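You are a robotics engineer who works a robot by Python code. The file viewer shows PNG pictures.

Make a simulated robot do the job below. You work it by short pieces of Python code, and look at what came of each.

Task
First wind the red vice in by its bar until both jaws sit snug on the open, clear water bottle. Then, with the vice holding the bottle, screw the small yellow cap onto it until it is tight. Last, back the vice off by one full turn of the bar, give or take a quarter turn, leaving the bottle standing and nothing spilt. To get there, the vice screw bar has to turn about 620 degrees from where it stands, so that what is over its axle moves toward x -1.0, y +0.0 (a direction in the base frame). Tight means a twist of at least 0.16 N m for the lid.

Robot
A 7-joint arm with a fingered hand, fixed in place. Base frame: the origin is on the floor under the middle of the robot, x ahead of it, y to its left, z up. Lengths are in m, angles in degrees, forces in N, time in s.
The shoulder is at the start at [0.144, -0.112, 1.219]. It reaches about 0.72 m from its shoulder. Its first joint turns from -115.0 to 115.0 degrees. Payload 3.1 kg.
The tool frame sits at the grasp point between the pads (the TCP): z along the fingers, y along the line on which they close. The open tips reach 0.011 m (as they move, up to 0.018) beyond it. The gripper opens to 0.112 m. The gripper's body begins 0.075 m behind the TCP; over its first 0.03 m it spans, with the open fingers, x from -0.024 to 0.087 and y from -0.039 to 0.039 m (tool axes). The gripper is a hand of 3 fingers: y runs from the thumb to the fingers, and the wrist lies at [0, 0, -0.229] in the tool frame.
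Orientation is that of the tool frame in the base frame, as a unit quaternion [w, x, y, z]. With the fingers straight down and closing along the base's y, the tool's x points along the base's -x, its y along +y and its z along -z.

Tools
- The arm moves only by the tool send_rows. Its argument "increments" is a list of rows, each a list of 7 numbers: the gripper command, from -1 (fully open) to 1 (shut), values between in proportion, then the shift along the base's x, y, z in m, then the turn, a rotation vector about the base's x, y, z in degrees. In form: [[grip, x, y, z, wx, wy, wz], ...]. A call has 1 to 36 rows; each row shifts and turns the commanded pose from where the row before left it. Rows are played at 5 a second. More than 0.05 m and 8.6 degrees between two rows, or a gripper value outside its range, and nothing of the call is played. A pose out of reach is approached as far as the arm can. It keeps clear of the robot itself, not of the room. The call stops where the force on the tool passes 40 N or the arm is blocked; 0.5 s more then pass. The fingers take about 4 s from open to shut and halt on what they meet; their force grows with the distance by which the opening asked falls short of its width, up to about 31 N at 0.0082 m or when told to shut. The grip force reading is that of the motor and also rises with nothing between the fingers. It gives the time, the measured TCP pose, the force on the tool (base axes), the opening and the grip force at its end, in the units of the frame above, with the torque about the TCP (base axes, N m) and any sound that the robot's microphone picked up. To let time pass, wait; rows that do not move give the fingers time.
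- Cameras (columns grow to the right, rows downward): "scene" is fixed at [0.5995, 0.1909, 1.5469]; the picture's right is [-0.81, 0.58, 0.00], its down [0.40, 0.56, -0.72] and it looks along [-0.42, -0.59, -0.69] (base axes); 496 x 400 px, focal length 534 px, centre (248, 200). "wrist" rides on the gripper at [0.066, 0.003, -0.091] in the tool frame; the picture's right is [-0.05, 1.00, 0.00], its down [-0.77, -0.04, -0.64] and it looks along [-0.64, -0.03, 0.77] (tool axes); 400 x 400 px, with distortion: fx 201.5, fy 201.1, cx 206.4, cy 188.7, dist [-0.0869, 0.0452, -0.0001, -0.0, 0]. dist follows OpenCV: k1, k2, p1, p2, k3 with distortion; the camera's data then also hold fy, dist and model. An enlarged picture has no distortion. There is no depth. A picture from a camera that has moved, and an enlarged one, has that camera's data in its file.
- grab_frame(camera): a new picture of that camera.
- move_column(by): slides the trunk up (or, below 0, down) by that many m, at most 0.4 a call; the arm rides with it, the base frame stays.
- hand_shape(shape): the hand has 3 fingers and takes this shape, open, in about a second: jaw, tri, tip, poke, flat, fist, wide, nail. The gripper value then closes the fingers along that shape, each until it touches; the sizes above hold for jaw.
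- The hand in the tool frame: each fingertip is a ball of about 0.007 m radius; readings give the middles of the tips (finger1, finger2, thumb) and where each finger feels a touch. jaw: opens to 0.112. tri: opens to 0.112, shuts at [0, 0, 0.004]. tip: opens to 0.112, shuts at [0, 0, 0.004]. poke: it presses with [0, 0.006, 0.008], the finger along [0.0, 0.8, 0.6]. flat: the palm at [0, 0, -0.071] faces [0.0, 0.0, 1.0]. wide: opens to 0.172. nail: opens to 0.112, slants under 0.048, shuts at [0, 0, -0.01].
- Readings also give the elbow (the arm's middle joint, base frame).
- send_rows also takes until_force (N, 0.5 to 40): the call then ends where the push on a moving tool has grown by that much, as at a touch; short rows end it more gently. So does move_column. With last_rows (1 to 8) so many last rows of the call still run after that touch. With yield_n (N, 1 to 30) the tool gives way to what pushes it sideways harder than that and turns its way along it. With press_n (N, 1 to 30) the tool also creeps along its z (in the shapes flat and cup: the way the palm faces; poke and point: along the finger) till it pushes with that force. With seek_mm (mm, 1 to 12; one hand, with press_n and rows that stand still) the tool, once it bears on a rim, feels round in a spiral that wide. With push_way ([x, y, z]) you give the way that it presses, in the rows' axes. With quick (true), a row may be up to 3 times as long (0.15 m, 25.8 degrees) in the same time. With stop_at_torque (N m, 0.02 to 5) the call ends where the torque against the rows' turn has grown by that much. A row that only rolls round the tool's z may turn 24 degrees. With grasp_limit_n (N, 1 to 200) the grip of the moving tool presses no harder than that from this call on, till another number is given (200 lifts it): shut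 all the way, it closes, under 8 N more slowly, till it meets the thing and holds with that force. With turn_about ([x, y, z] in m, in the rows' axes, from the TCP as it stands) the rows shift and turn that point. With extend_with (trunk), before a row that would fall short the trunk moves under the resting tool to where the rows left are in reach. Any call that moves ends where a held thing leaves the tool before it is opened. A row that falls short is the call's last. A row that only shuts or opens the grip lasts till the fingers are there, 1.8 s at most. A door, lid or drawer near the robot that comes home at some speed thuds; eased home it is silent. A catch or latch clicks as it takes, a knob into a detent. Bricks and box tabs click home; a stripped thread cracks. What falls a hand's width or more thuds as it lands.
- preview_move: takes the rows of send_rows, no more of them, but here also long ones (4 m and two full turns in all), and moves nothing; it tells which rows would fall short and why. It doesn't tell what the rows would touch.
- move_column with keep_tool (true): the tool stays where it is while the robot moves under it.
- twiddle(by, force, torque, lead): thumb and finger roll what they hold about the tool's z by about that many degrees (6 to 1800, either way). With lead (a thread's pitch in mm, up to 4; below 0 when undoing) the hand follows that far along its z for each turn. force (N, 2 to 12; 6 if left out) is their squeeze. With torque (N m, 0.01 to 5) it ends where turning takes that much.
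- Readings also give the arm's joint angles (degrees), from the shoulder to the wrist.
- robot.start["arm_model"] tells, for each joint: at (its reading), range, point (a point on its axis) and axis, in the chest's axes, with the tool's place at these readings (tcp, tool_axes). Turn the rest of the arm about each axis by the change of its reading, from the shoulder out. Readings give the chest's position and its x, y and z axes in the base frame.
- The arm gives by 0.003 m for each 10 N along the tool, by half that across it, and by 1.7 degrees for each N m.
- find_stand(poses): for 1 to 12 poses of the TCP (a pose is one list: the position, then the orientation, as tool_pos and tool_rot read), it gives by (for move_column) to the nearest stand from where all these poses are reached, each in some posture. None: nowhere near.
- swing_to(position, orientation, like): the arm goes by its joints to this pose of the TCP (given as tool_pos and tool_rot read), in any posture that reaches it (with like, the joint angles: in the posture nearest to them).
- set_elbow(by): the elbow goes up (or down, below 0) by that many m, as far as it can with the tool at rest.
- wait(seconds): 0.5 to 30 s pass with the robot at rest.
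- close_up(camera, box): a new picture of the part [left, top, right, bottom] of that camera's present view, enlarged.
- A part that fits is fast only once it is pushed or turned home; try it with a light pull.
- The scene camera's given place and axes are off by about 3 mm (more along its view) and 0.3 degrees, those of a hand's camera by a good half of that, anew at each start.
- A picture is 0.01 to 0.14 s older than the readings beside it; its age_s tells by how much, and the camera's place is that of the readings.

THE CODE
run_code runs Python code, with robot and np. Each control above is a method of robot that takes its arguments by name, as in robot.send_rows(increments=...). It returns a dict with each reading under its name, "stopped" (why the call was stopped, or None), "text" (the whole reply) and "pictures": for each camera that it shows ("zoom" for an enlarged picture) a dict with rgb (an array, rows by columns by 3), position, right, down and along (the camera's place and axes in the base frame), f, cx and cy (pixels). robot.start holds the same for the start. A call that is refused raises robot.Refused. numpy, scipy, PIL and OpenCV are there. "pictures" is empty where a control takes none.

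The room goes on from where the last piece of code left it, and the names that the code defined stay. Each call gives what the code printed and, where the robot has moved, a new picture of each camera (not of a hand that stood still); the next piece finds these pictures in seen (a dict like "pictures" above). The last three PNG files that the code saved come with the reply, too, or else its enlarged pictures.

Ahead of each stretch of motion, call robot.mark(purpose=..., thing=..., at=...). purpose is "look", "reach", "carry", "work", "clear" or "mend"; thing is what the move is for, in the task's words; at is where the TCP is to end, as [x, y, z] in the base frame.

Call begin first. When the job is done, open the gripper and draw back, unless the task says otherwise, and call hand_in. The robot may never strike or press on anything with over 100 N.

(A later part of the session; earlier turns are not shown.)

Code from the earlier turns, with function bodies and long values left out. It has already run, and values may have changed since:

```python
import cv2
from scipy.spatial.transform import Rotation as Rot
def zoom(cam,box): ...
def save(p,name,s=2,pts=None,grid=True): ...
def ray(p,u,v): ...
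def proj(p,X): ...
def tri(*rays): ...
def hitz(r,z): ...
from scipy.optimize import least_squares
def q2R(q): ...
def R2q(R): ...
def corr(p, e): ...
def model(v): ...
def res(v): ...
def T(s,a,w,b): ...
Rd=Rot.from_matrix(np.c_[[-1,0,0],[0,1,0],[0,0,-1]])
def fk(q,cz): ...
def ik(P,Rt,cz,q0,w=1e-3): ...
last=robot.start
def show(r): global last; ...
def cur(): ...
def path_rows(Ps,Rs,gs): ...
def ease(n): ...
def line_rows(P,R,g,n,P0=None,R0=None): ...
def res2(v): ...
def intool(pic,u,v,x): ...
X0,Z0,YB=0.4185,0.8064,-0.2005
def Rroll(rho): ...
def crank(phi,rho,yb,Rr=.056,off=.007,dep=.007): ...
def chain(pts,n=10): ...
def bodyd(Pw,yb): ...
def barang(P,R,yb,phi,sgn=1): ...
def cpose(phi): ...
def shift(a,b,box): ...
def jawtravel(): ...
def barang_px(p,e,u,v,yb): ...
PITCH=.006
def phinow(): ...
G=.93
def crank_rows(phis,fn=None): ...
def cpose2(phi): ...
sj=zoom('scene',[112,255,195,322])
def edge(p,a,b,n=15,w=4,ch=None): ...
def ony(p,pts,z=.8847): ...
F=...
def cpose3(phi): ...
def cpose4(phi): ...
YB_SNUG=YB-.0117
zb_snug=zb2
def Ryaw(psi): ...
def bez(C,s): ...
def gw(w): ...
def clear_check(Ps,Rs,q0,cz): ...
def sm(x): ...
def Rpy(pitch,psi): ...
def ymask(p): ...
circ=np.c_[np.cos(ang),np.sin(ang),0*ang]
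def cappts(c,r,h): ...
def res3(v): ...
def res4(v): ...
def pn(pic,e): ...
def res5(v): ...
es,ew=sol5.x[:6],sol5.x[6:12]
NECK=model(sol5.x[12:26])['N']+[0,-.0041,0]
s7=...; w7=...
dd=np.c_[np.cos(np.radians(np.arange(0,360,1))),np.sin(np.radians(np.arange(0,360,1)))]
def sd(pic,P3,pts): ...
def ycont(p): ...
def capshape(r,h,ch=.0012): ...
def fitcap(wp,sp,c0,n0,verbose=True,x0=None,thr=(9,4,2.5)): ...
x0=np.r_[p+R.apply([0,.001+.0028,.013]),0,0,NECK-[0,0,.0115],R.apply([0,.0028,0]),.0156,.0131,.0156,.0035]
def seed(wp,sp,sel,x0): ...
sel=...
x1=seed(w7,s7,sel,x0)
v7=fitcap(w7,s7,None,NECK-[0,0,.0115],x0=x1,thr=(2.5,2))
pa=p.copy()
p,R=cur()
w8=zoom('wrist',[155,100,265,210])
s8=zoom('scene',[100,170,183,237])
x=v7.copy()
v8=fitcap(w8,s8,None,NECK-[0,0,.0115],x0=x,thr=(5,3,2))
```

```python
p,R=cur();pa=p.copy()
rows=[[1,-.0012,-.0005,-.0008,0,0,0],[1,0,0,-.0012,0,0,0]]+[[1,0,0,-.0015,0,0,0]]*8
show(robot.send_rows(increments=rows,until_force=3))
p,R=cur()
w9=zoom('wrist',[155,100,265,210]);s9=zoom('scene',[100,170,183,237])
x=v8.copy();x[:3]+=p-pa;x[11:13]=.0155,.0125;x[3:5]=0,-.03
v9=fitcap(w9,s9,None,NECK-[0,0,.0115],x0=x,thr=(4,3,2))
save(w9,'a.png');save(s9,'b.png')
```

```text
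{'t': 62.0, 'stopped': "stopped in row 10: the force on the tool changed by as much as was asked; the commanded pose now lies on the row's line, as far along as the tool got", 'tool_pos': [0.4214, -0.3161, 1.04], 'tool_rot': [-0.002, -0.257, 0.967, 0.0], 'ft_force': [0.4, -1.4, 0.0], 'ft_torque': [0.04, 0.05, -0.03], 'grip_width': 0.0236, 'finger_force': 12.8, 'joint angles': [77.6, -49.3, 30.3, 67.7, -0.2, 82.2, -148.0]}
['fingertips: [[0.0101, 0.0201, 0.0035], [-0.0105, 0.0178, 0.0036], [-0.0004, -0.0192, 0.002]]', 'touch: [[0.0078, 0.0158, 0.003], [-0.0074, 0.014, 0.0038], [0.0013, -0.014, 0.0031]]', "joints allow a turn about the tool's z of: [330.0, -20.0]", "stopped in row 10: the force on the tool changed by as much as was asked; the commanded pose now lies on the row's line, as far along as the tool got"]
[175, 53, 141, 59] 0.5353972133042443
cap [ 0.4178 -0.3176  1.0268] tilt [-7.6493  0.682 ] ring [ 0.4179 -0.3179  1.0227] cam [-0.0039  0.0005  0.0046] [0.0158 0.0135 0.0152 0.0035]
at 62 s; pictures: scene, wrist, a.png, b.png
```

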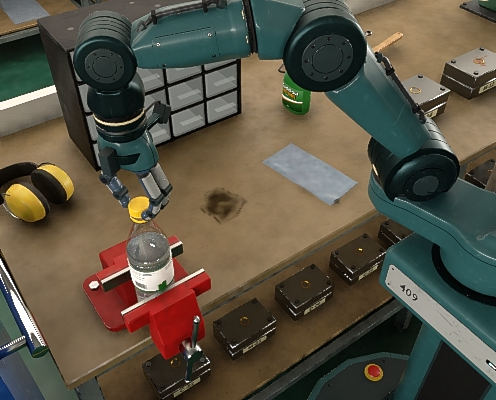

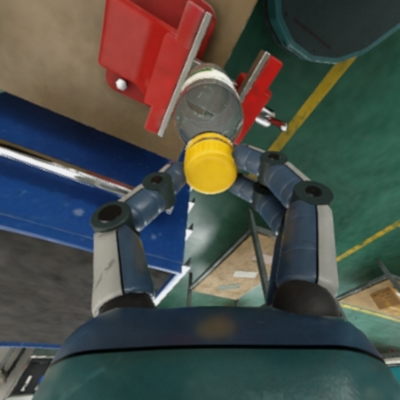

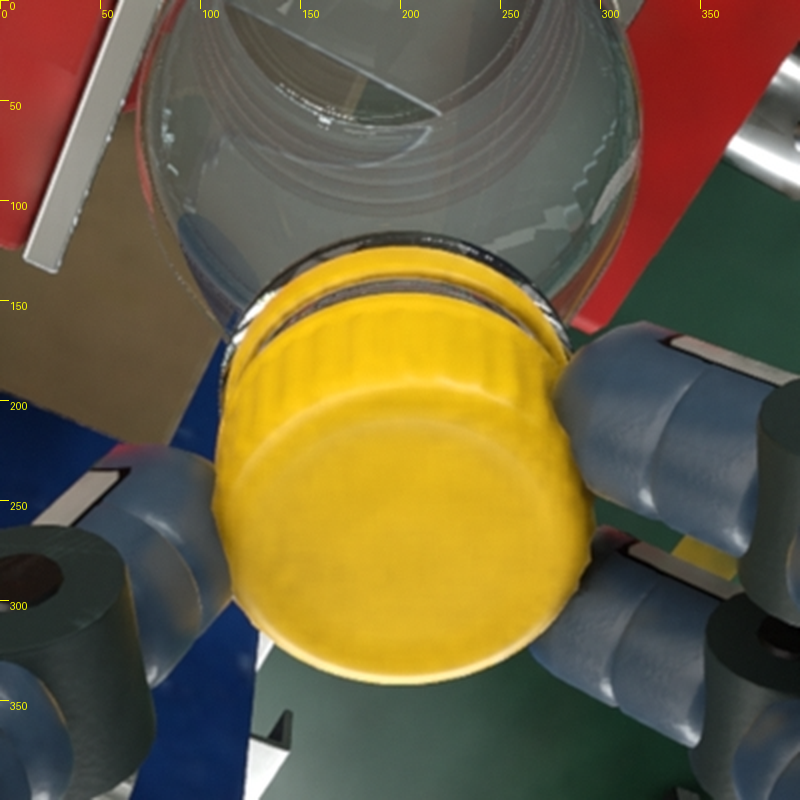

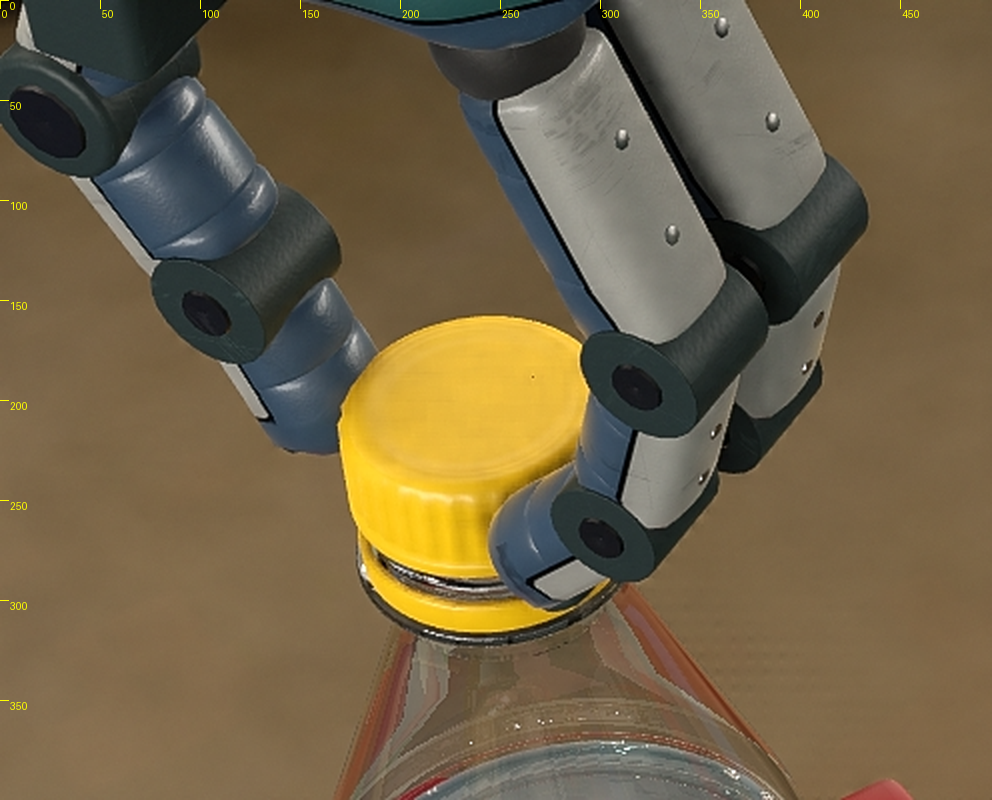

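```python
p,R=cur();OFF=np.array([.0018,.0012,0]);AX=p+R.apply(OFF);print(AX)
robot.mark(purpose='work',thing='small yellow cap',at=(p-[0,0,.003]).tolist())
rows=[[1,0,0,0,0,0,-8.5]]*36
show(robot.send_rows(increments=rows,press_n=3,stop_at_torque=.22,turn_about=R.apply(OFF).tolist()))
def yaw(): return np.degrees((Rd.inv()*cur()[1]).as_rotvec()[2])
p,R=cur();print(yaw(),p+R.apply(OFF))
w10=zoom('wrist',[155,100,265,210]);s10=zoom('scene',[100,170,183,237]);sj_=zoom('scene',[112,255,195,322]);print(shift(sj,sj_,(125,100,330,190)))
save(w10,'a.png');save(s10,'b.png')
```

```text
[ 0.4192 -0.316   1.04  ]
{'t': 70.3, 'stopped': 'stopped in row 36: the torque grew by the amount asked; the commanded pose is now the measured one', 'tool_pos': [0.4207, -0.3153, 1.037], 'tool_rot': [0.003, 0.714, -0.7, -0.001], 'ft_force': [-1.0, -2.0, 0.9], 'ft_torque': [-0.01, 0.05, 0.15], 'grip_width': 0.0237, 'finger_force': 15.2, 'joint angles': [40.4, 0.8, 19.5, 85.3, -0.3, 75.3, 137.6]}
['fingertips: [[0.0101, 0.0201, 0.0035], [-0.01, 0.0191, 0.0037], [0.0002, -0.0184, 0.004]]', 'touch: [[0.008, 0.0157, 0.0043], [-0.0073, 0.0149, 0.004], [-0.0005, -0.0126, 0.0029]]', "joints allow a turn about the tool's z of: [40.0, -320.0]", 'stopped in row 36: the torque grew by the amount asked; the commanded pose is now the measured one']
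-91.13420082638855 [ 0.4195 -0.3171  1.037 ]
(array([ 7.2396, -3.9849]), np.float32(0.48756307))
at 70 s; pictures: scene, wrist, a.png, b.png
```

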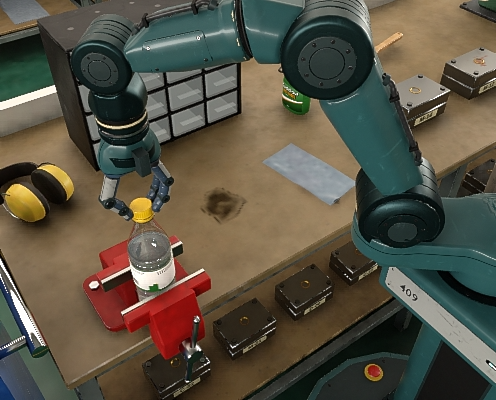

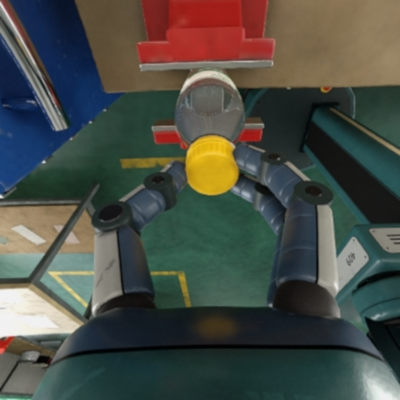

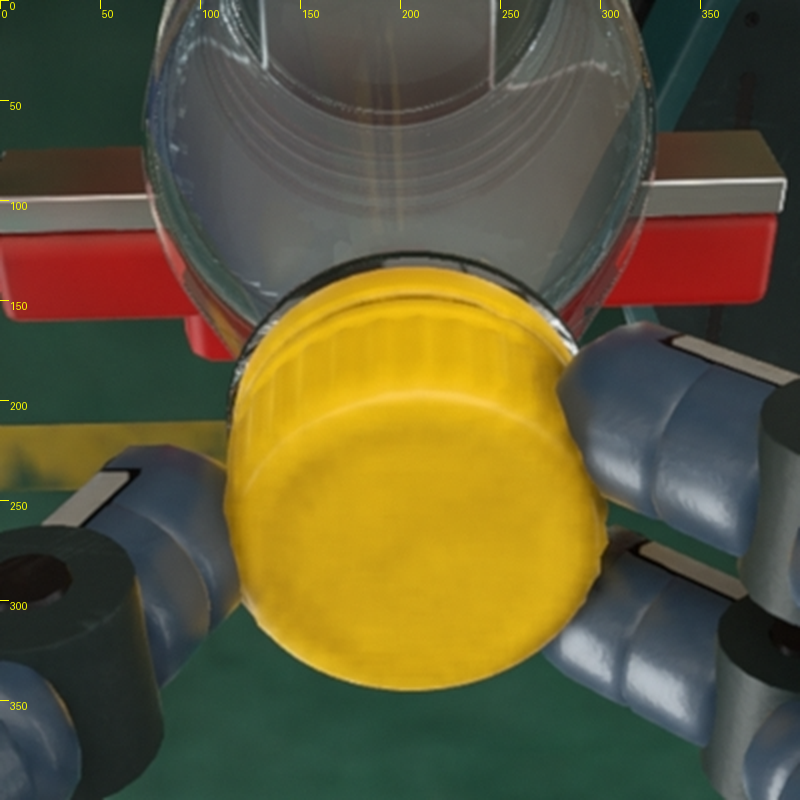

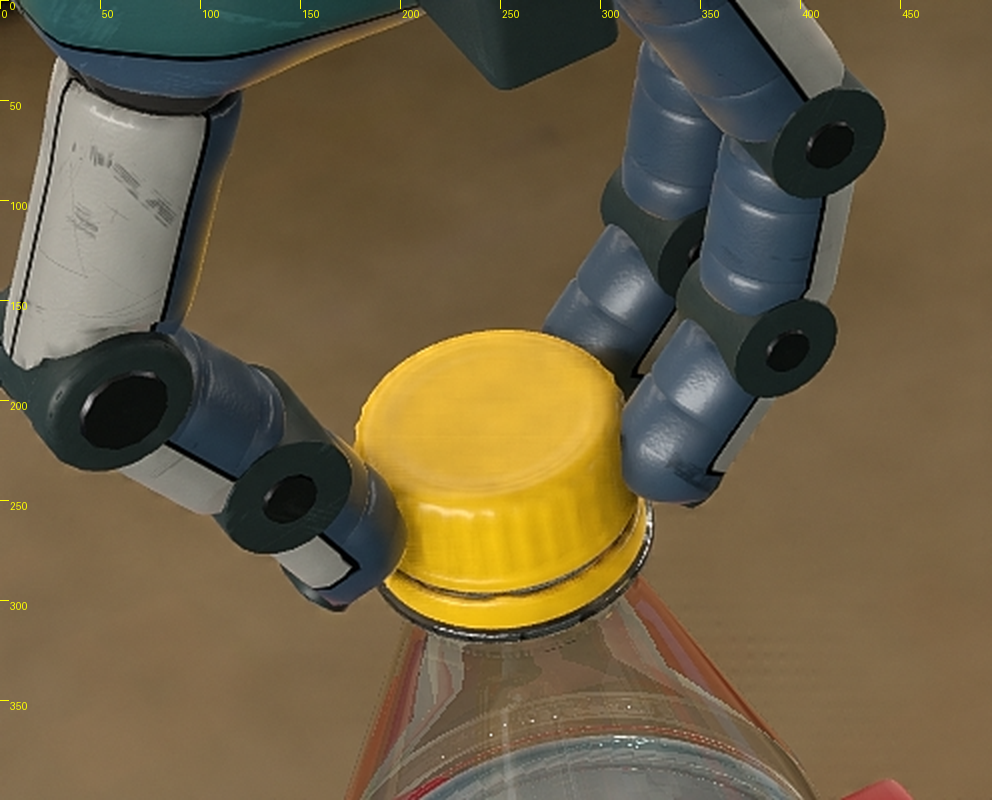

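```python
save(sj_,'a.png');zb=zoom('scene',[125,300,249,400]);print(shift(zb_snug,zb,(236,290,266,338)));t,z=jawtravel();print(t);save(z,'b.png')
```

```text
(array([-0.0076, -0.0079]), np.float32(0.9972844))
[[-0.0002 -0.0116 -0.    ]
 [ 0.0003 -0.0117 -0.    ]]
at 70 s; pictures: a.png, b.png
```

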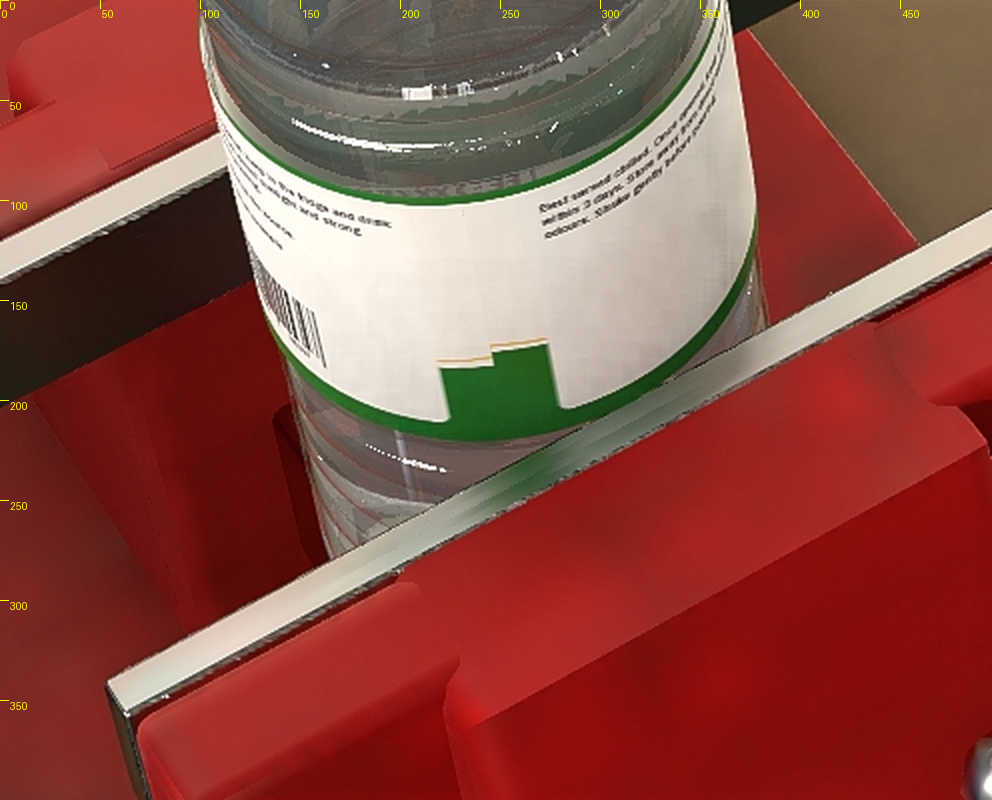

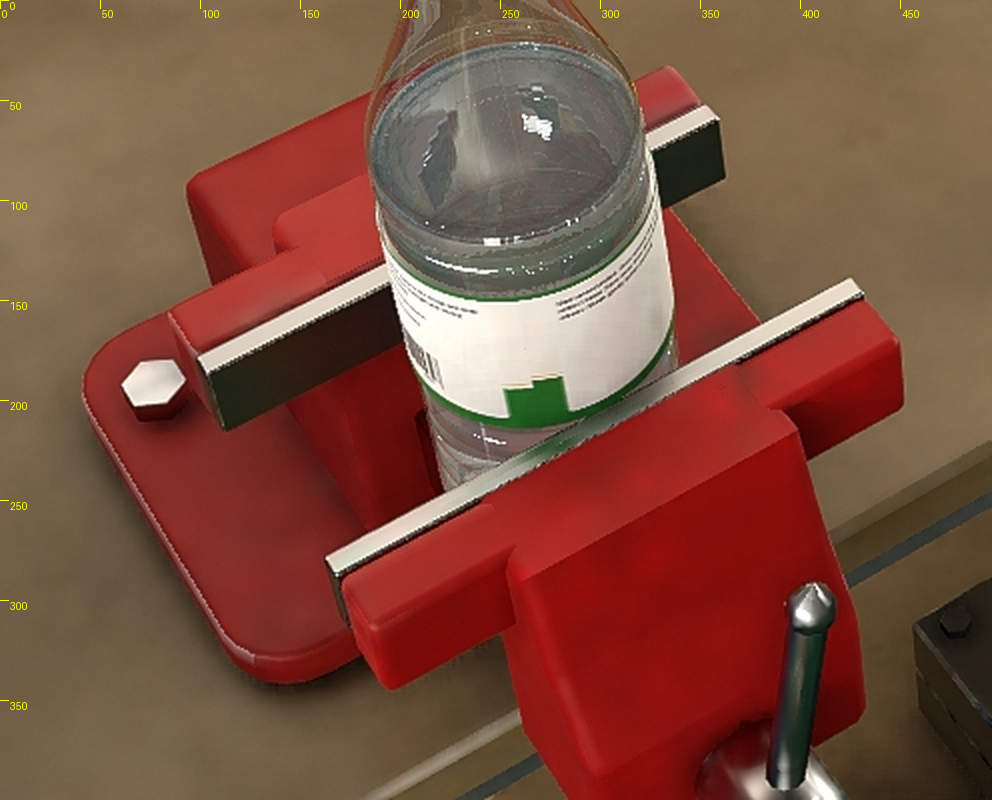

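```python
def bottle_c(pic,L,Rr,yc=-.3178):
    o=corr(pic,es)['position']
    aL=np.mean([np.arctan2(*ray(corr(pic,es),*u)[1][1::-1]) for u in edge(pic,*L)]);aR=np.mean([np.arctan2(*ray(corr(pic,es),*u)[1][1::-1]) for u in edge(pic,*Rr)])
    m=(aL+aR)/2;D=(yc-o[1])/np.sin(m);return np.array([o[0]+D*np.cos(m),yc])
def label_az(pic,c,u,v,r=.03245):
    o,d=ray(corr(pic,es),u,v);a=d[:2]@d[:2];b=2*d[:2]@(o[:2]-c);cc=(o[:2]-c)@(o[:2]-c)-r*r
    X=o+d*(-b-np.sqrt(b*b-4*a*cc))/(2*a);return np.degrees(np.arctan2(X[1]-c[1],X[0]-c[0])),X[2]
c0=bottle_c(sj,((110,100),(122,150)),((361,35),(369,95)));c1=bottle_c(sj_,((118,100),(130,148)),((369,35),(377,95)))
print(c0,c1,label_az(sj,c0,299.5,164),label_az(sj_,c1,246.5,179))
tz=[robot.wait(seconds=.5)['ft_torque'][2] for i in range(3)];print(tz)
```

```text
[ 0.4183 -0.3178] [ 0.4161 -0.3178] (np.float64(89.98166310223904), np.float64(0.9029531101292253)) (np.float64(62.109072827325846), np.float64(0.9026173210872984))
[0.16, 0.16, 0.15]
at 72 s; pictures: scene, wrist
```

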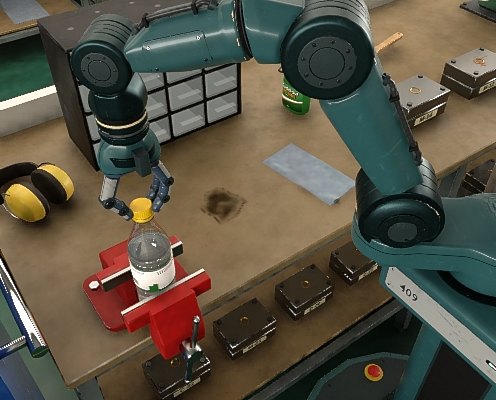

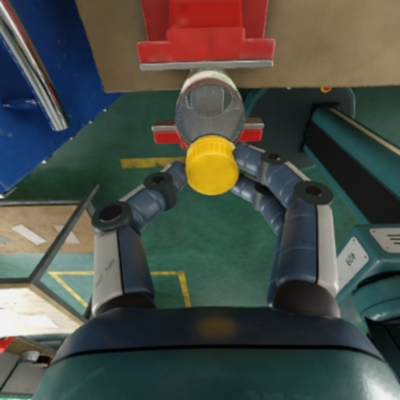

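```python
sj1=zoom('scene',[112,255,195,322]);print(shift(sj_,sj1,(200,150,300,215)))
p,R=cur()
robot.mark(purpose='work',thing='small yellow cap',at=p.tolist())
show(robot.send_rows(increments=[[1,0,0,0,0,0,-.7]]*3+[[1,0,0,0,0,0,0]]*2));print(yaw())
sj2_=zoom('scene',[112,255,195,322]);print(shift(sj1,sj2_,(200,150,300,215)))
w11=zoom('wrist',[155,100,265,210]);s11=zoom('scene',[100,170,183,237]);print(shift(w10,w11,(165,160,255,190)),shift(s10,s11,(210,250,280,285)))
save(w11,'a.png')
```

```text
(array([-0.0427,  0.0128]), np.float32(0.9998001))
{'t': 73.1, 'stopped': None, 'tool_pos': [0.4203, -0.3156, 1.0371], 'tool_rot': [-0.004, -0.701, 0.713, 0.001], 'ft_force': [-0.5, -1.4, -0.2], 'ft_torque': [-0.02, 0.04, 0.19], 'grip_width': 0.0239, 'finger_force': 15.1, 'joint angles': [40.1, 1.3, 19.3, 85.6, -0.4, 75.1, 139.7]}
['mean force: [-0.9, -2.37, -0.62]', 'fingertips: [[0.0101, 0.0201, 0.0035], [-0.01, 0.0191, 0.0037], [0.0002, -0.0184, 0.004]]', 'touch: [[0.0081, 0.0162, 0.0047], [-0.0075, 0.0148, 0.0051], [-0.0001, -0.0141, 0.0027]]', "joints allow a turn about the tool's z of: [40.0, -320.0]"]
-89.02698585106964
(array([-2.0699, -0.2388]), np.float32(0.98489505))
(array([-1.3663,  0.045 ]), np.float32(0.9281944)) (array([-0.3188, -1.3551]), np.float32(0.95337915))
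at 73 s; pictures: scene, wrist, a.png
```

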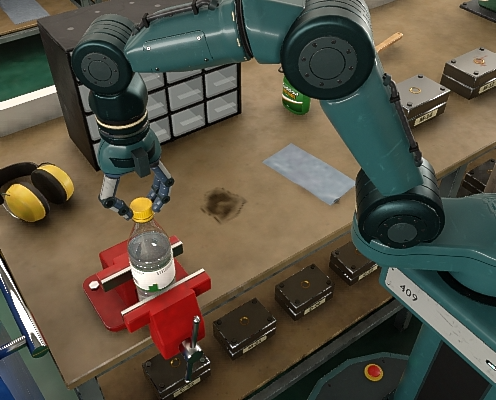

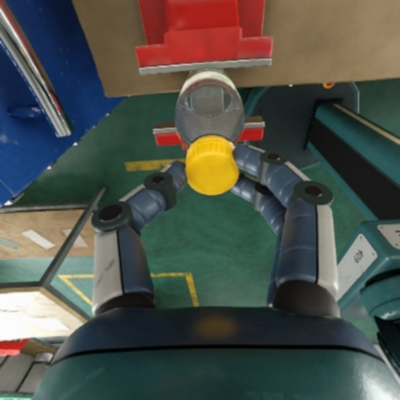

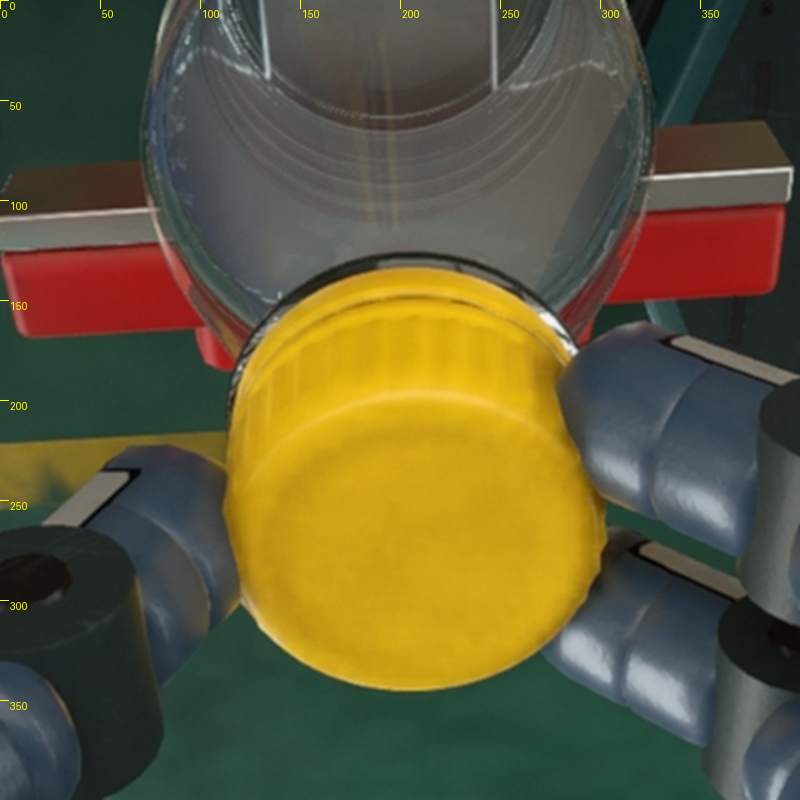

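```python
def cpose5(phi,rho=198): return crank(phi,rho,YB_SNUG-PITCH*(phi+12)/360,.054,0,.005)
for phi in [-22,-12,0,8,16]:
    P,R=cpose5(phi); yb=YB_SNUG;Pw=P+R.apply(F)
    hub=np.min(np.hypot(np.maximum(np.hypot(Pw[:,0]-X0,Pw[:,2]-Z0)-.015,0),np.maximum(Pw[:,1]-yb-.0113,0)))-.008
    print(phi,P,np.round(barang(P,R,yb,phi),3),round(bodyd(Pw,yb),4),round(hub,4))
def neck2bar(p,psi0,Pb,rho,n=22):
    u=np.linspace(0,1,n+1)
    C=[p,p+[0,0,.06],p+[0,.04,.09],[Pb[0],-.10,1.06],[Pb[0],-.09,.88],Pb+[0,.08,0],Pb]
    Ps=[bez(C,sm(k)) for k in u]
    Rs=[Rpy(-90*sm((k-.12)/.72),psi0+(rho-psi0)*sm((k-.12)/.72)) for k in u]
    return Ps,Rs
p,R=cur();Pb=cpose5(-22)[0]
Ps,Rs=neck2bar(p,236,Pb,198,26)
rows=path_rows([p]+Ps,[R]+Rs,G)
print(np.linalg.norm(np.array(rows)[1:,1:4],axis=1).max(),np.linalg.norm(np.array(rows)[1:,4:],axis=1).max())
print(np.c_[np.array(Ps)[::2],clear_check(Ps[::2],Rs[::2],last['joint angles'],last['chest position'][2])].round(3))
print(robot.preview_move(increments=rows+path_rows([Pb,cpose5(10)[0]],[Rs[-1]]*2,G))['text'])
```

```text
-22 [ 0.4387 -0.217   0.8565] [6.25  0.065 1.   ] 0.0093 0.0149
-12 [ 0.4297 -0.2172  0.8592] [13.75   0.066  1.   ] 0.0103 0.0106
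0 [ 0.4185 -0.2174  0.8604] [22.5    0.067  1.   ] 0.0107 0.0065
8 [ 0.411  -0.2175  0.8599] [28.5    0.067  1.   ] 0.0103 0.0048
16 [ 0.4036 -0.2177  0.8583] [34.75   0.033  2.   ] 0.0095 0.0039
0.02653167730629635 6.5191379436207795
[[   0.42    -0.316    1.037   -0.03     0.131    0.      36.295    6.809   20.146   84.698   -0.029   75.191  102.9  ]
 [   0.42    -0.314    1.053   -0.017    0.147    0.      30.324   15.      20.284   80.548   -0.03    79.202  100.679]
 [   0.421   -0.307    1.069   -0.001    0.163    0.      22.696   23.565   18.676   78.864   -1.715   80.761   98.971]
 [   0.422   -0.29     1.081    0.011    0.175    0.       4.987   41.872   16.087   80.526   -6.904   76.339   96.22 ]
 [   0.424   -0.261    1.081    0.019    0.175    0.     -17.845   62.366   15.618   83.5    -14.784   67.794   97.354]
 [   0.427   -0.223    1.066    0.041    0.163    0.     -38.333   75.344   15.943   91.471  -28.818   56.791  108.837]
 [   0.431   -0.185    1.035    0.077    0.146    0.     -54.735   81.337   20.258  100.427  -51.048   50.479  132.394]
 [   0.434   -0.154    0.992    0.109    0.13     0.     -70.462   87.475   33.237  100.999  -71.761   54.644  155.949]
 [   0.436   -0.137    0.947    0.127    0.117    0.     -81.785   92.434   50.658   93.46   -83.214   64.299  168.535]
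 [   0.438   -0.136    0.907    0.129    0.105    0.     -87.219   95.538   67.759   81.389  -89.707   73.652  172.   ]
 [   0.439   -0.15     0.879    0.116    0.09     0.     -88.789   98.158   82.389   67.296  -95.248   80.413  170.006]
 [   0.439   -0.171    0.863    0.094    0.069    0.     -89.47   101.83    93.807   52.338 -100.315   83.154  164.725]
 [   0.439   -0.196    0.857    0.07     0.044    0.     -89.824  105.605   97.84    44.558 -102.622   80.451  161.417]
 [   0.439   -0.217    0.856    0.049    0.023    0.     -89.152  107.95   100.192   39.39  -104.53    77.943  159.085]]
every row is in reach
fingertips at the last pose, as now bent (base frame): [[0.412, -0.221, 0.881], [0.393, -0.221, 0.874], [0.415, -0.22, 0.842]]
at 73 s; pictures: scene, wrist
```

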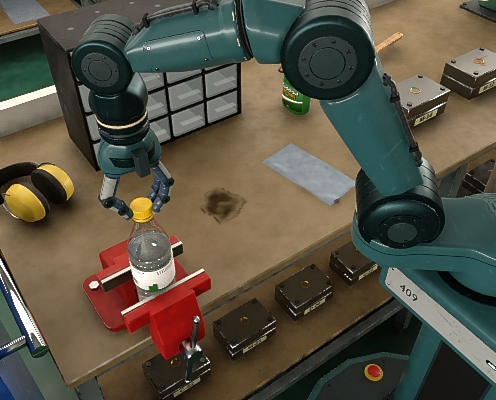

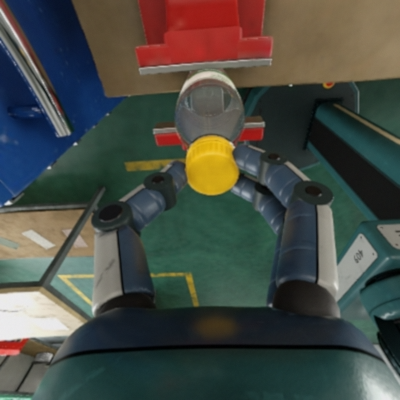

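```python
p,R=cur()
robot.mark(purpose='mend',thing='small yellow cap',at=p.tolist())
show(robot.send_rows(increments=[[1,0,-.0001,0,0,0,7]]*5,turn_about=R.apply([.001,.0015,0]).tolist()));print(yaw())
show(robot.send_rows(increments=[[gw(.046),0,0,0,0,0,0]]))
sj3=zoom('scene',[112,255,195,322]);print(shift(sj1,sj3,(200,150,300,215)))
w12=zoom('wrist',[155,100,265,210]);s12=zoom('scene',[100,170,183,237])
save(sj3,'a.png');save(w12,'b.png');save(s12,'c.png')
def cpose5(phi,rho=20): return crank(phi,rho,YB_SNUG-PITCH*(phi+10)/360,.066,0,.005)
for phi in [-22,-12,0,8,16]:
    P,R=cpose5(phi); yb=YB_SNUG;Pw=P+R.apply(F)
    print(phi,P,np.round(barang(P,R,yb,phi),3),round(bodyd(Pw,yb),4))
```

```text
{'t': 74.6, 'stopped': None, 'tool_pos': [0.4187, -0.315, 1.0369], 'tool_rot': [0.003, 0.881, -0.472, -0.001], 'ft_force': [-0.5, -0.3, 0.8], 'ft_torque': [0.01, 0.0, -0.05], 'grip_width': 0.0238, 'finger_force': 11.8, 'joint angles': [43.8, -3.9, 19.1, 85.9, -0.4, 75.0, 106.5]}
['fingertips: [[0.0101, 0.0201, 0.0035], [-0.0095, 0.0183, 0.0037], [-0.0002, -0.0189, 0.0026]]', 'touch: [[0.0089, 0.0161, 0.0032], [-0.0068, 0.0145, 0.0039], [0.0011, -0.0139, 0.0032]]', "joints allow a turn about the tool's z of: [70.0, -290.0]"]
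-123.6387211828908
{'t': 75.8, 'stopped': None, 'tool_pos': [0.4189, -0.315, 1.0369], 'tool_rot': [0.003, 0.881, -0.472, -0.001], 'ft_force': [0.2, -0.1, 0.4], 'ft_torque': [0.0, -0.01, -0.01], 'grip_width': 0.0445, 'finger_force': 0.1, 'joint angles': [43.8, -3.9, 19.1, 85.9, -0.4, 75.0, 106.5]}
['mean force: [-0.13, 0.2, 0.06]', 'fingertips: [[0.0106, 0.0299, 0.0044], [-0.0095, 0.0285, 0.0053], [0.0004, -0.0301, 0.004]]', "joints allow a turn about the tool's z of: [70.0, -290.0]"]
(array([-28.9979, -15.4162]), np.float32(0.70946836))
-22 [ 0.4432 -0.217   0.8676] [-5.25   0.075  2.   ] 0.0129
-12 [ 0.4322 -0.2172  0.871 ] [2.75  0.046 0.   ] 0.0142
0 [ 0.4185 -0.2174  0.8724] [19.25   0.045  0.   ] 0.0147
8 [ 0.4093 -0.2175  0.8718] [30.5    0.044  0.   ] 0.0143
16 [ 0.4003 -0.2176  0.8698] [41.5    0.044  0.   ] 0.0133
at 76 s; pictures: scene, wrist, a.png, b.png, c.png
```

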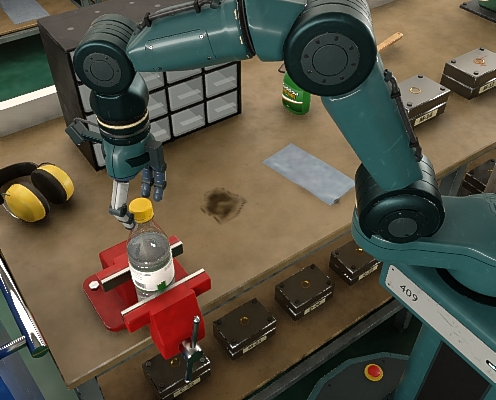

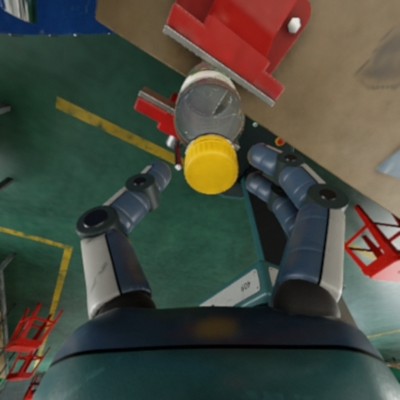

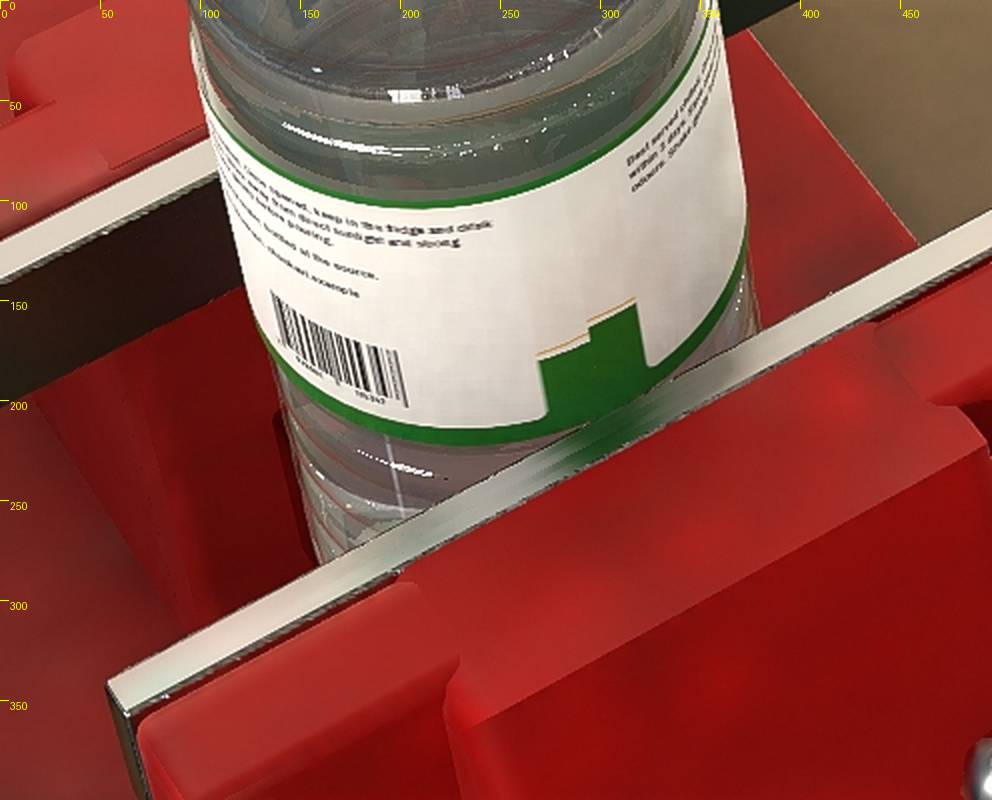

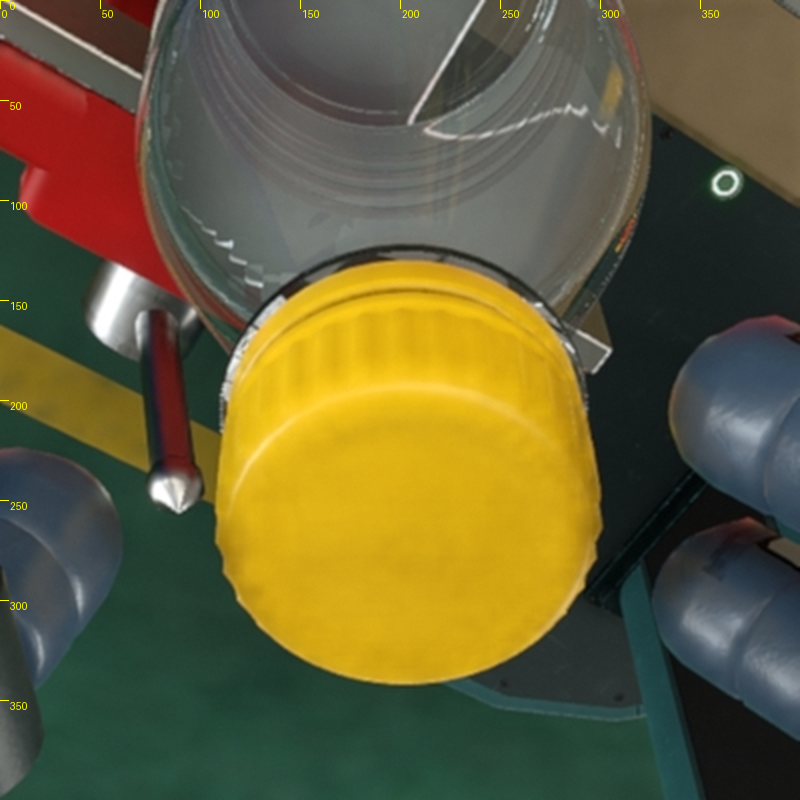

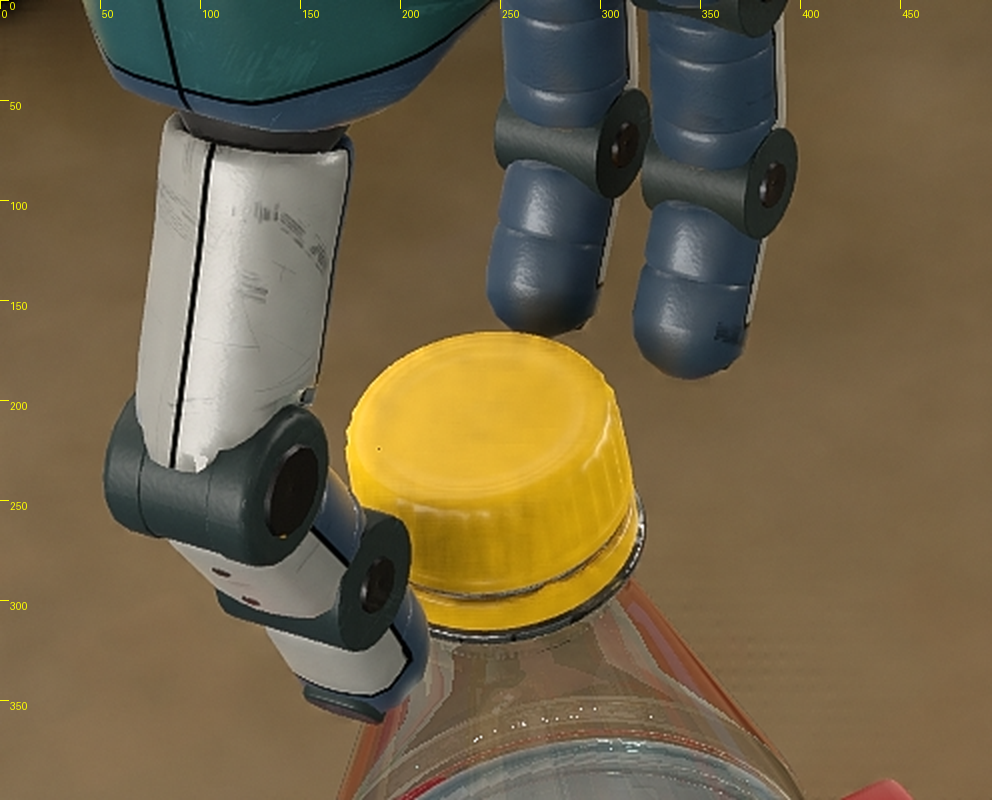

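```python
def cpose5(phi): return crank(phi,20+max(phi+6,0)*.9,YB_SNUG-PITCH*(phi+6)/360,.066,0,.005)
def neck2bar(p,psi0,Pb,rho,n=22):
    u=np.linspace(0,1,n+1)
    C=[p,p+[0,0,.07],p+[0,.05,.09],[Pb[0],-.11,1.05],[Pb[0],-.10,.88],Pb+[0,.08,0],Pb]
    Ps=[bez(C,sm(k)) for k in u]
    f=lambda k:.75*np.clip(k,0,1)+.25*sm(k)
    Rs=[Rpy(-90*sm((k-.12)/.75),psi0+(rho-psi0)*f((k-.05)/.88)) for k in u]
    return Ps,Rs
p,R=cur();Pb=cpose5(-13)[0];PCAP=p.copy()
Ps,Rs=neck2bar(p,236.4,Pb,20,35);Rs[0]=R
rows=path_rows(Ps,Rs,[gw(.046)]*6+[G]*30)
print(np.linalg.norm(np.array(rows)[:,1:4],axis=1).max(),np.linalg.norm(np.array(rows)[:,4:],axis=1).max())
pv=robot.preview_move(increments=rows)['text'];print(pv)
if pv.startswith('every'):
    robot.mark(purpose='mend',thing='vice screw bar',at=Pb.tolist())
    show(robot.send_rows(increments=rows));print(Pb,phinow())
    zb=zoom('scene',[125,300,249,400]);save(zb,'a.png')
```

```text
0.019145512608839257 8.604499691792283
every row is in reach
fingertips at the last pose, as now bent (base frame): [[0.434, -0.221, 0.84], [0.453, -0.222, 0.846], [0.424, -0.221, 0.899]]
{'t': 83.9, 'stopped': None, 'tool_pos': [0.4334, -0.2176, 0.8713], 'tool_rot': [-0.122, -0.123, -0.695, 0.698], 'ft_force': [0.2, 0.2, -0.3], 'ft_torque': [0.0, -0.01, 0.0], 'grip_width': 0.0031, 'finger_force': 0.1, 'joint angles': [15.2, -26.5, 77.2, 109.9, -78.6, 88.7, 27.1]}
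['fingertips: [[0.0106, 0.0091, 0.0036], [-0.01, 0.0084, 0.0048], [0.0004, -0.0088, 0.0044]]', "joints allow a turn about the tool's z of: [200.0, -200.0]"]
[ 0.4333 -0.2171  0.8707] (np.float64(347.06987640407044), np.float64(0.06658843743473783))
at 84 s; pictures: scene, wrist, a.png
```

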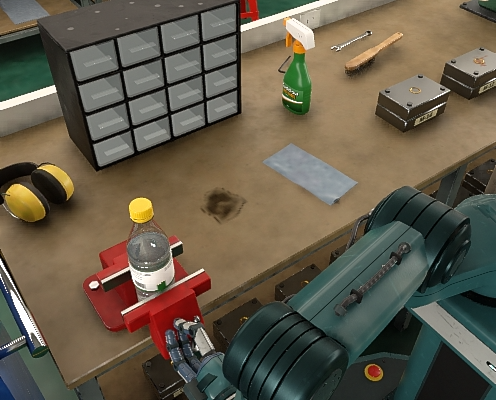

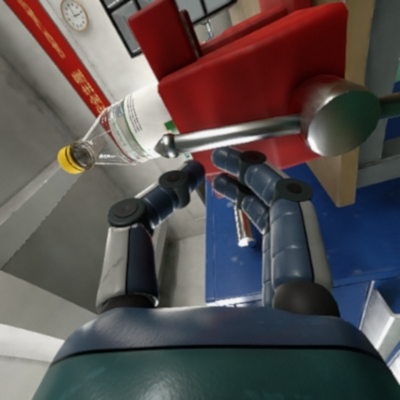

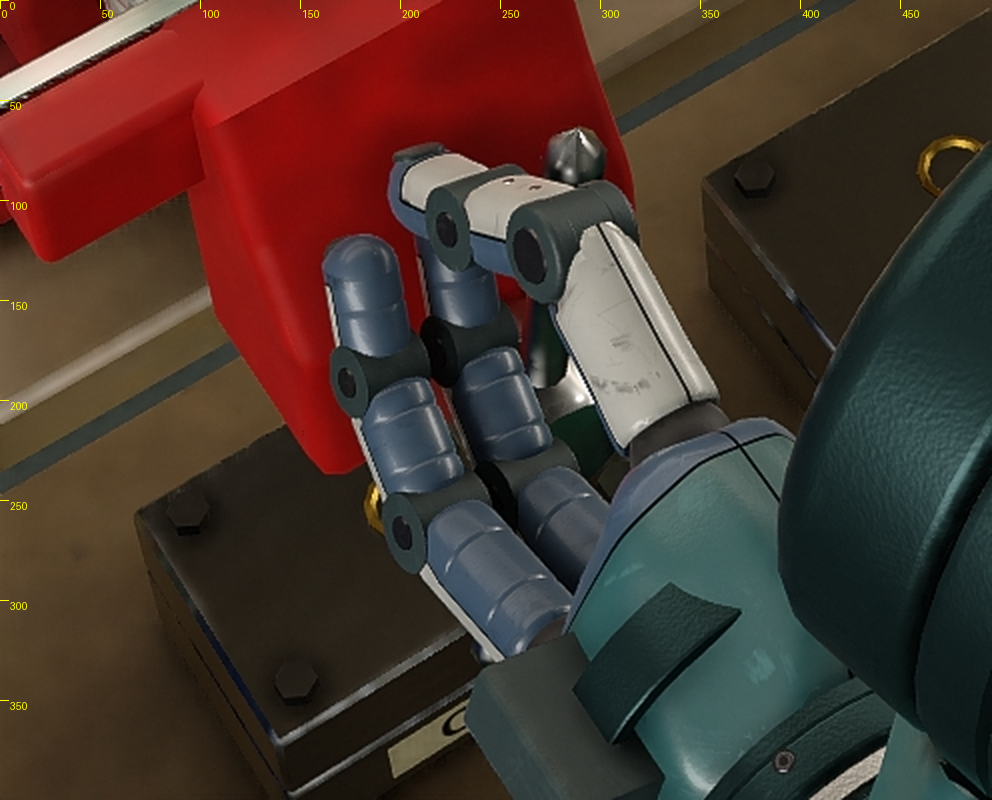

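```python
sj4=zoom('scene',[112,255,195,322])
robot.mark(purpose='mend',thing='vice screw bar',at=cpose5(18)[0].tolist())
rows=crank_rows(np.arange(-11,18.1,1.6),cpose5)+[[G,0,0,0,0,0,0]]*2
show(robot.send_rows(increments=rows,until_force=11));print(phinow())
t,z=jawtravel();print(t)
sj5=zoom('scene',[112,255,195,322]);print(shift(sj4,sj5,(125,100,330,190)))
zb=zoom('scene',[125,300,249,400]);save(sj5,'a.png');save(zb,'b.png')
```

```text
{'t': 88.2, 'stopped': None, 'tool_pos': [0.4001, -0.2175, 0.8681], 'tool_rot': [-0.251, -0.251, -0.661, 0.661], 'ft_force': [6.8, -0.2, 2.7], 'ft_torque': [-0.01, -0.12, -0.01], 'grip_width': 0.0042, 'finger_force': 0.1, 'joint angles': [17.2, -31.6, 77.8, 117.1, -76.1, 86.4, 56.2]}
['mean force: [7.13, 0.16, 2.48]', 'fingertips: [[0.0106, 0.0091, 0.0036], [-0.01, 0.0084, 0.0048], [0.0003, -0.0094, 0.0026]]', 'touch: [[0.0138, 0.0175, -0.0035], -, [0.0064, -0.0142, -0.0051]]', "joints allow a turn about the tool's z of: [170.0, -230.0]"]
(np.float64(16.605484488074644), np.float64(0.06438516909972355))
[[ 0.0001 -0.0119 -0.    ]
 [-0.0001 -0.012  -0.    ]]
(array([-0.9406, -0.7716]), np.float32(0.9608767))
at 88 s; pictures: scene, wrist, a.png, b.png
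```

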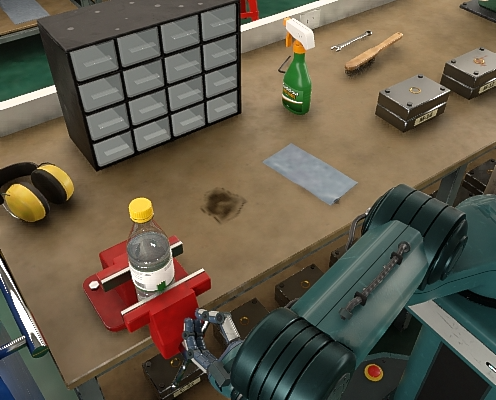

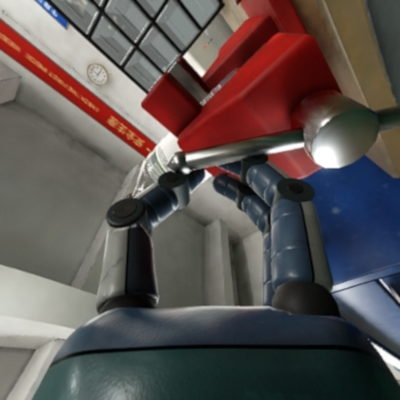

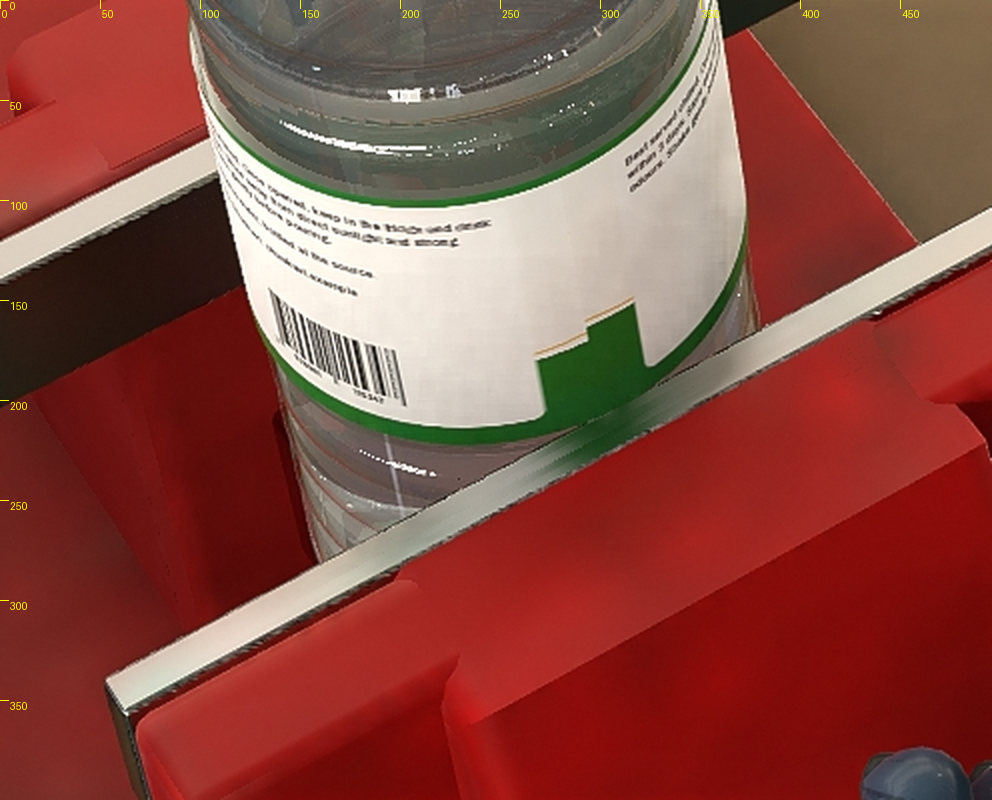

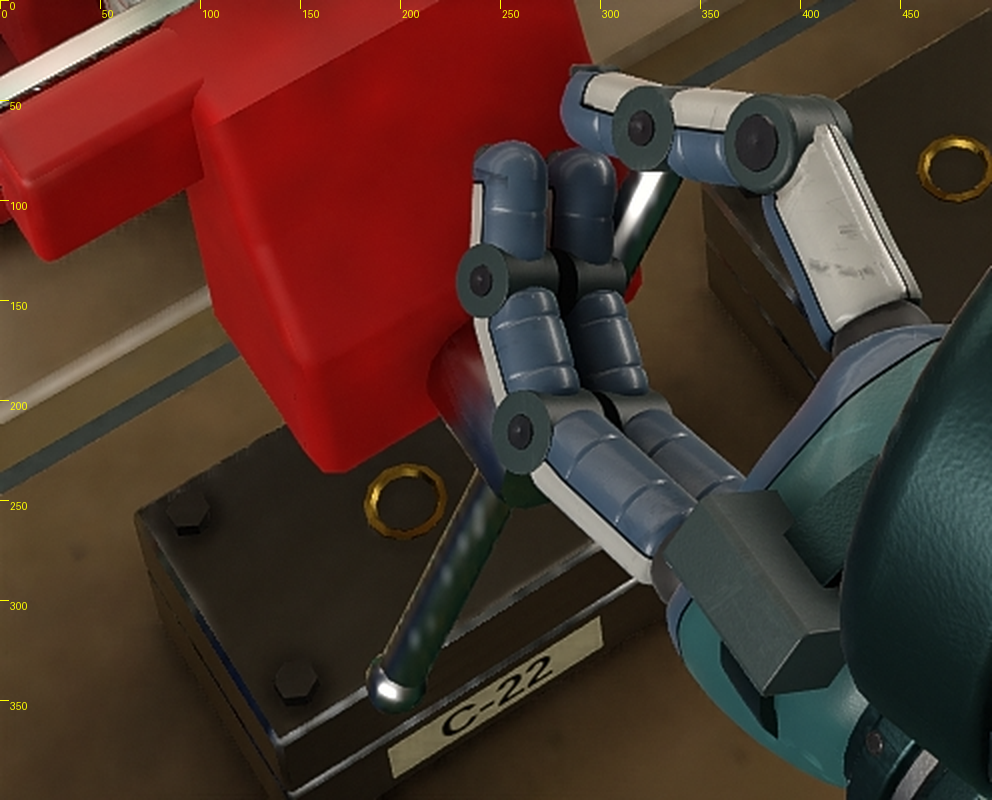

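```python
print(barang_px(zb,es,198,341.5,YB-.012))
robot.mark(purpose='mend',thing='vice screw bar',at=cpose5(23)[0].tolist())
L=[cpose5(a) for a in [18,19.3,20.6,21.8,23]]
rows=path_rows([l[0] for l in L],[L[0][1]]*5,G)+[[G,0,0,0,0,0,0]]*3
show(robot.send_rows(increments=rows,until_force=7));print(phinow())
t,z=jawtravel();print(t)
sj6=zoom('scene',[112,255,195,322]);print(shift(sj5,sj6,(125,100,330,190)))
zb=zoom('scene',[125,300,249,400]);save(sj6,'a.png');save(zb,'b.png')
```

```text
(np.float64(-149.49573027144788), np.float64(0.07392578453389266))
{'t': 89.9, 'stopped': None, 'tool_pos': [0.3973, -0.2161, 0.8679], 'tool_rot': [0.256, 0.252, 0.661, -0.658], 'ft_force': [13.2, -1.9, 4.3], 'ft_torque': [-0.02, -0.28, -0.01], 'grip_width': 0.004, 'finger_force': 0.0, 'joint angles': [17.2, -32.1, 77.9, 118.3, -75.9, 85.8, 58.0]}
['mean force: [12.58, -0.9, 4.65]', 'fingertips: [[0.0104, 0.0101, 0.0048], [-0.01, 0.0084, 0.0048], [0.0001, -0.0097, 0.0034]]', 'touch: [[0.0128, 0.0188, -0.0046], -, -]', "joints allow a turn about the tool's z of: [160.0, -230.0]"]
(np.float64(19.01986353901481), np.float64(0.06505144118311292))
[[ 0.0002 -0.012  -0.    ]
 [-0.0001 -0.0121 -0.    ]]
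(array([-0.5179, -0.394 ]), np.float32(0.9382143))
at 90 s; pictures: scene, wrist, a.png, b.png
```

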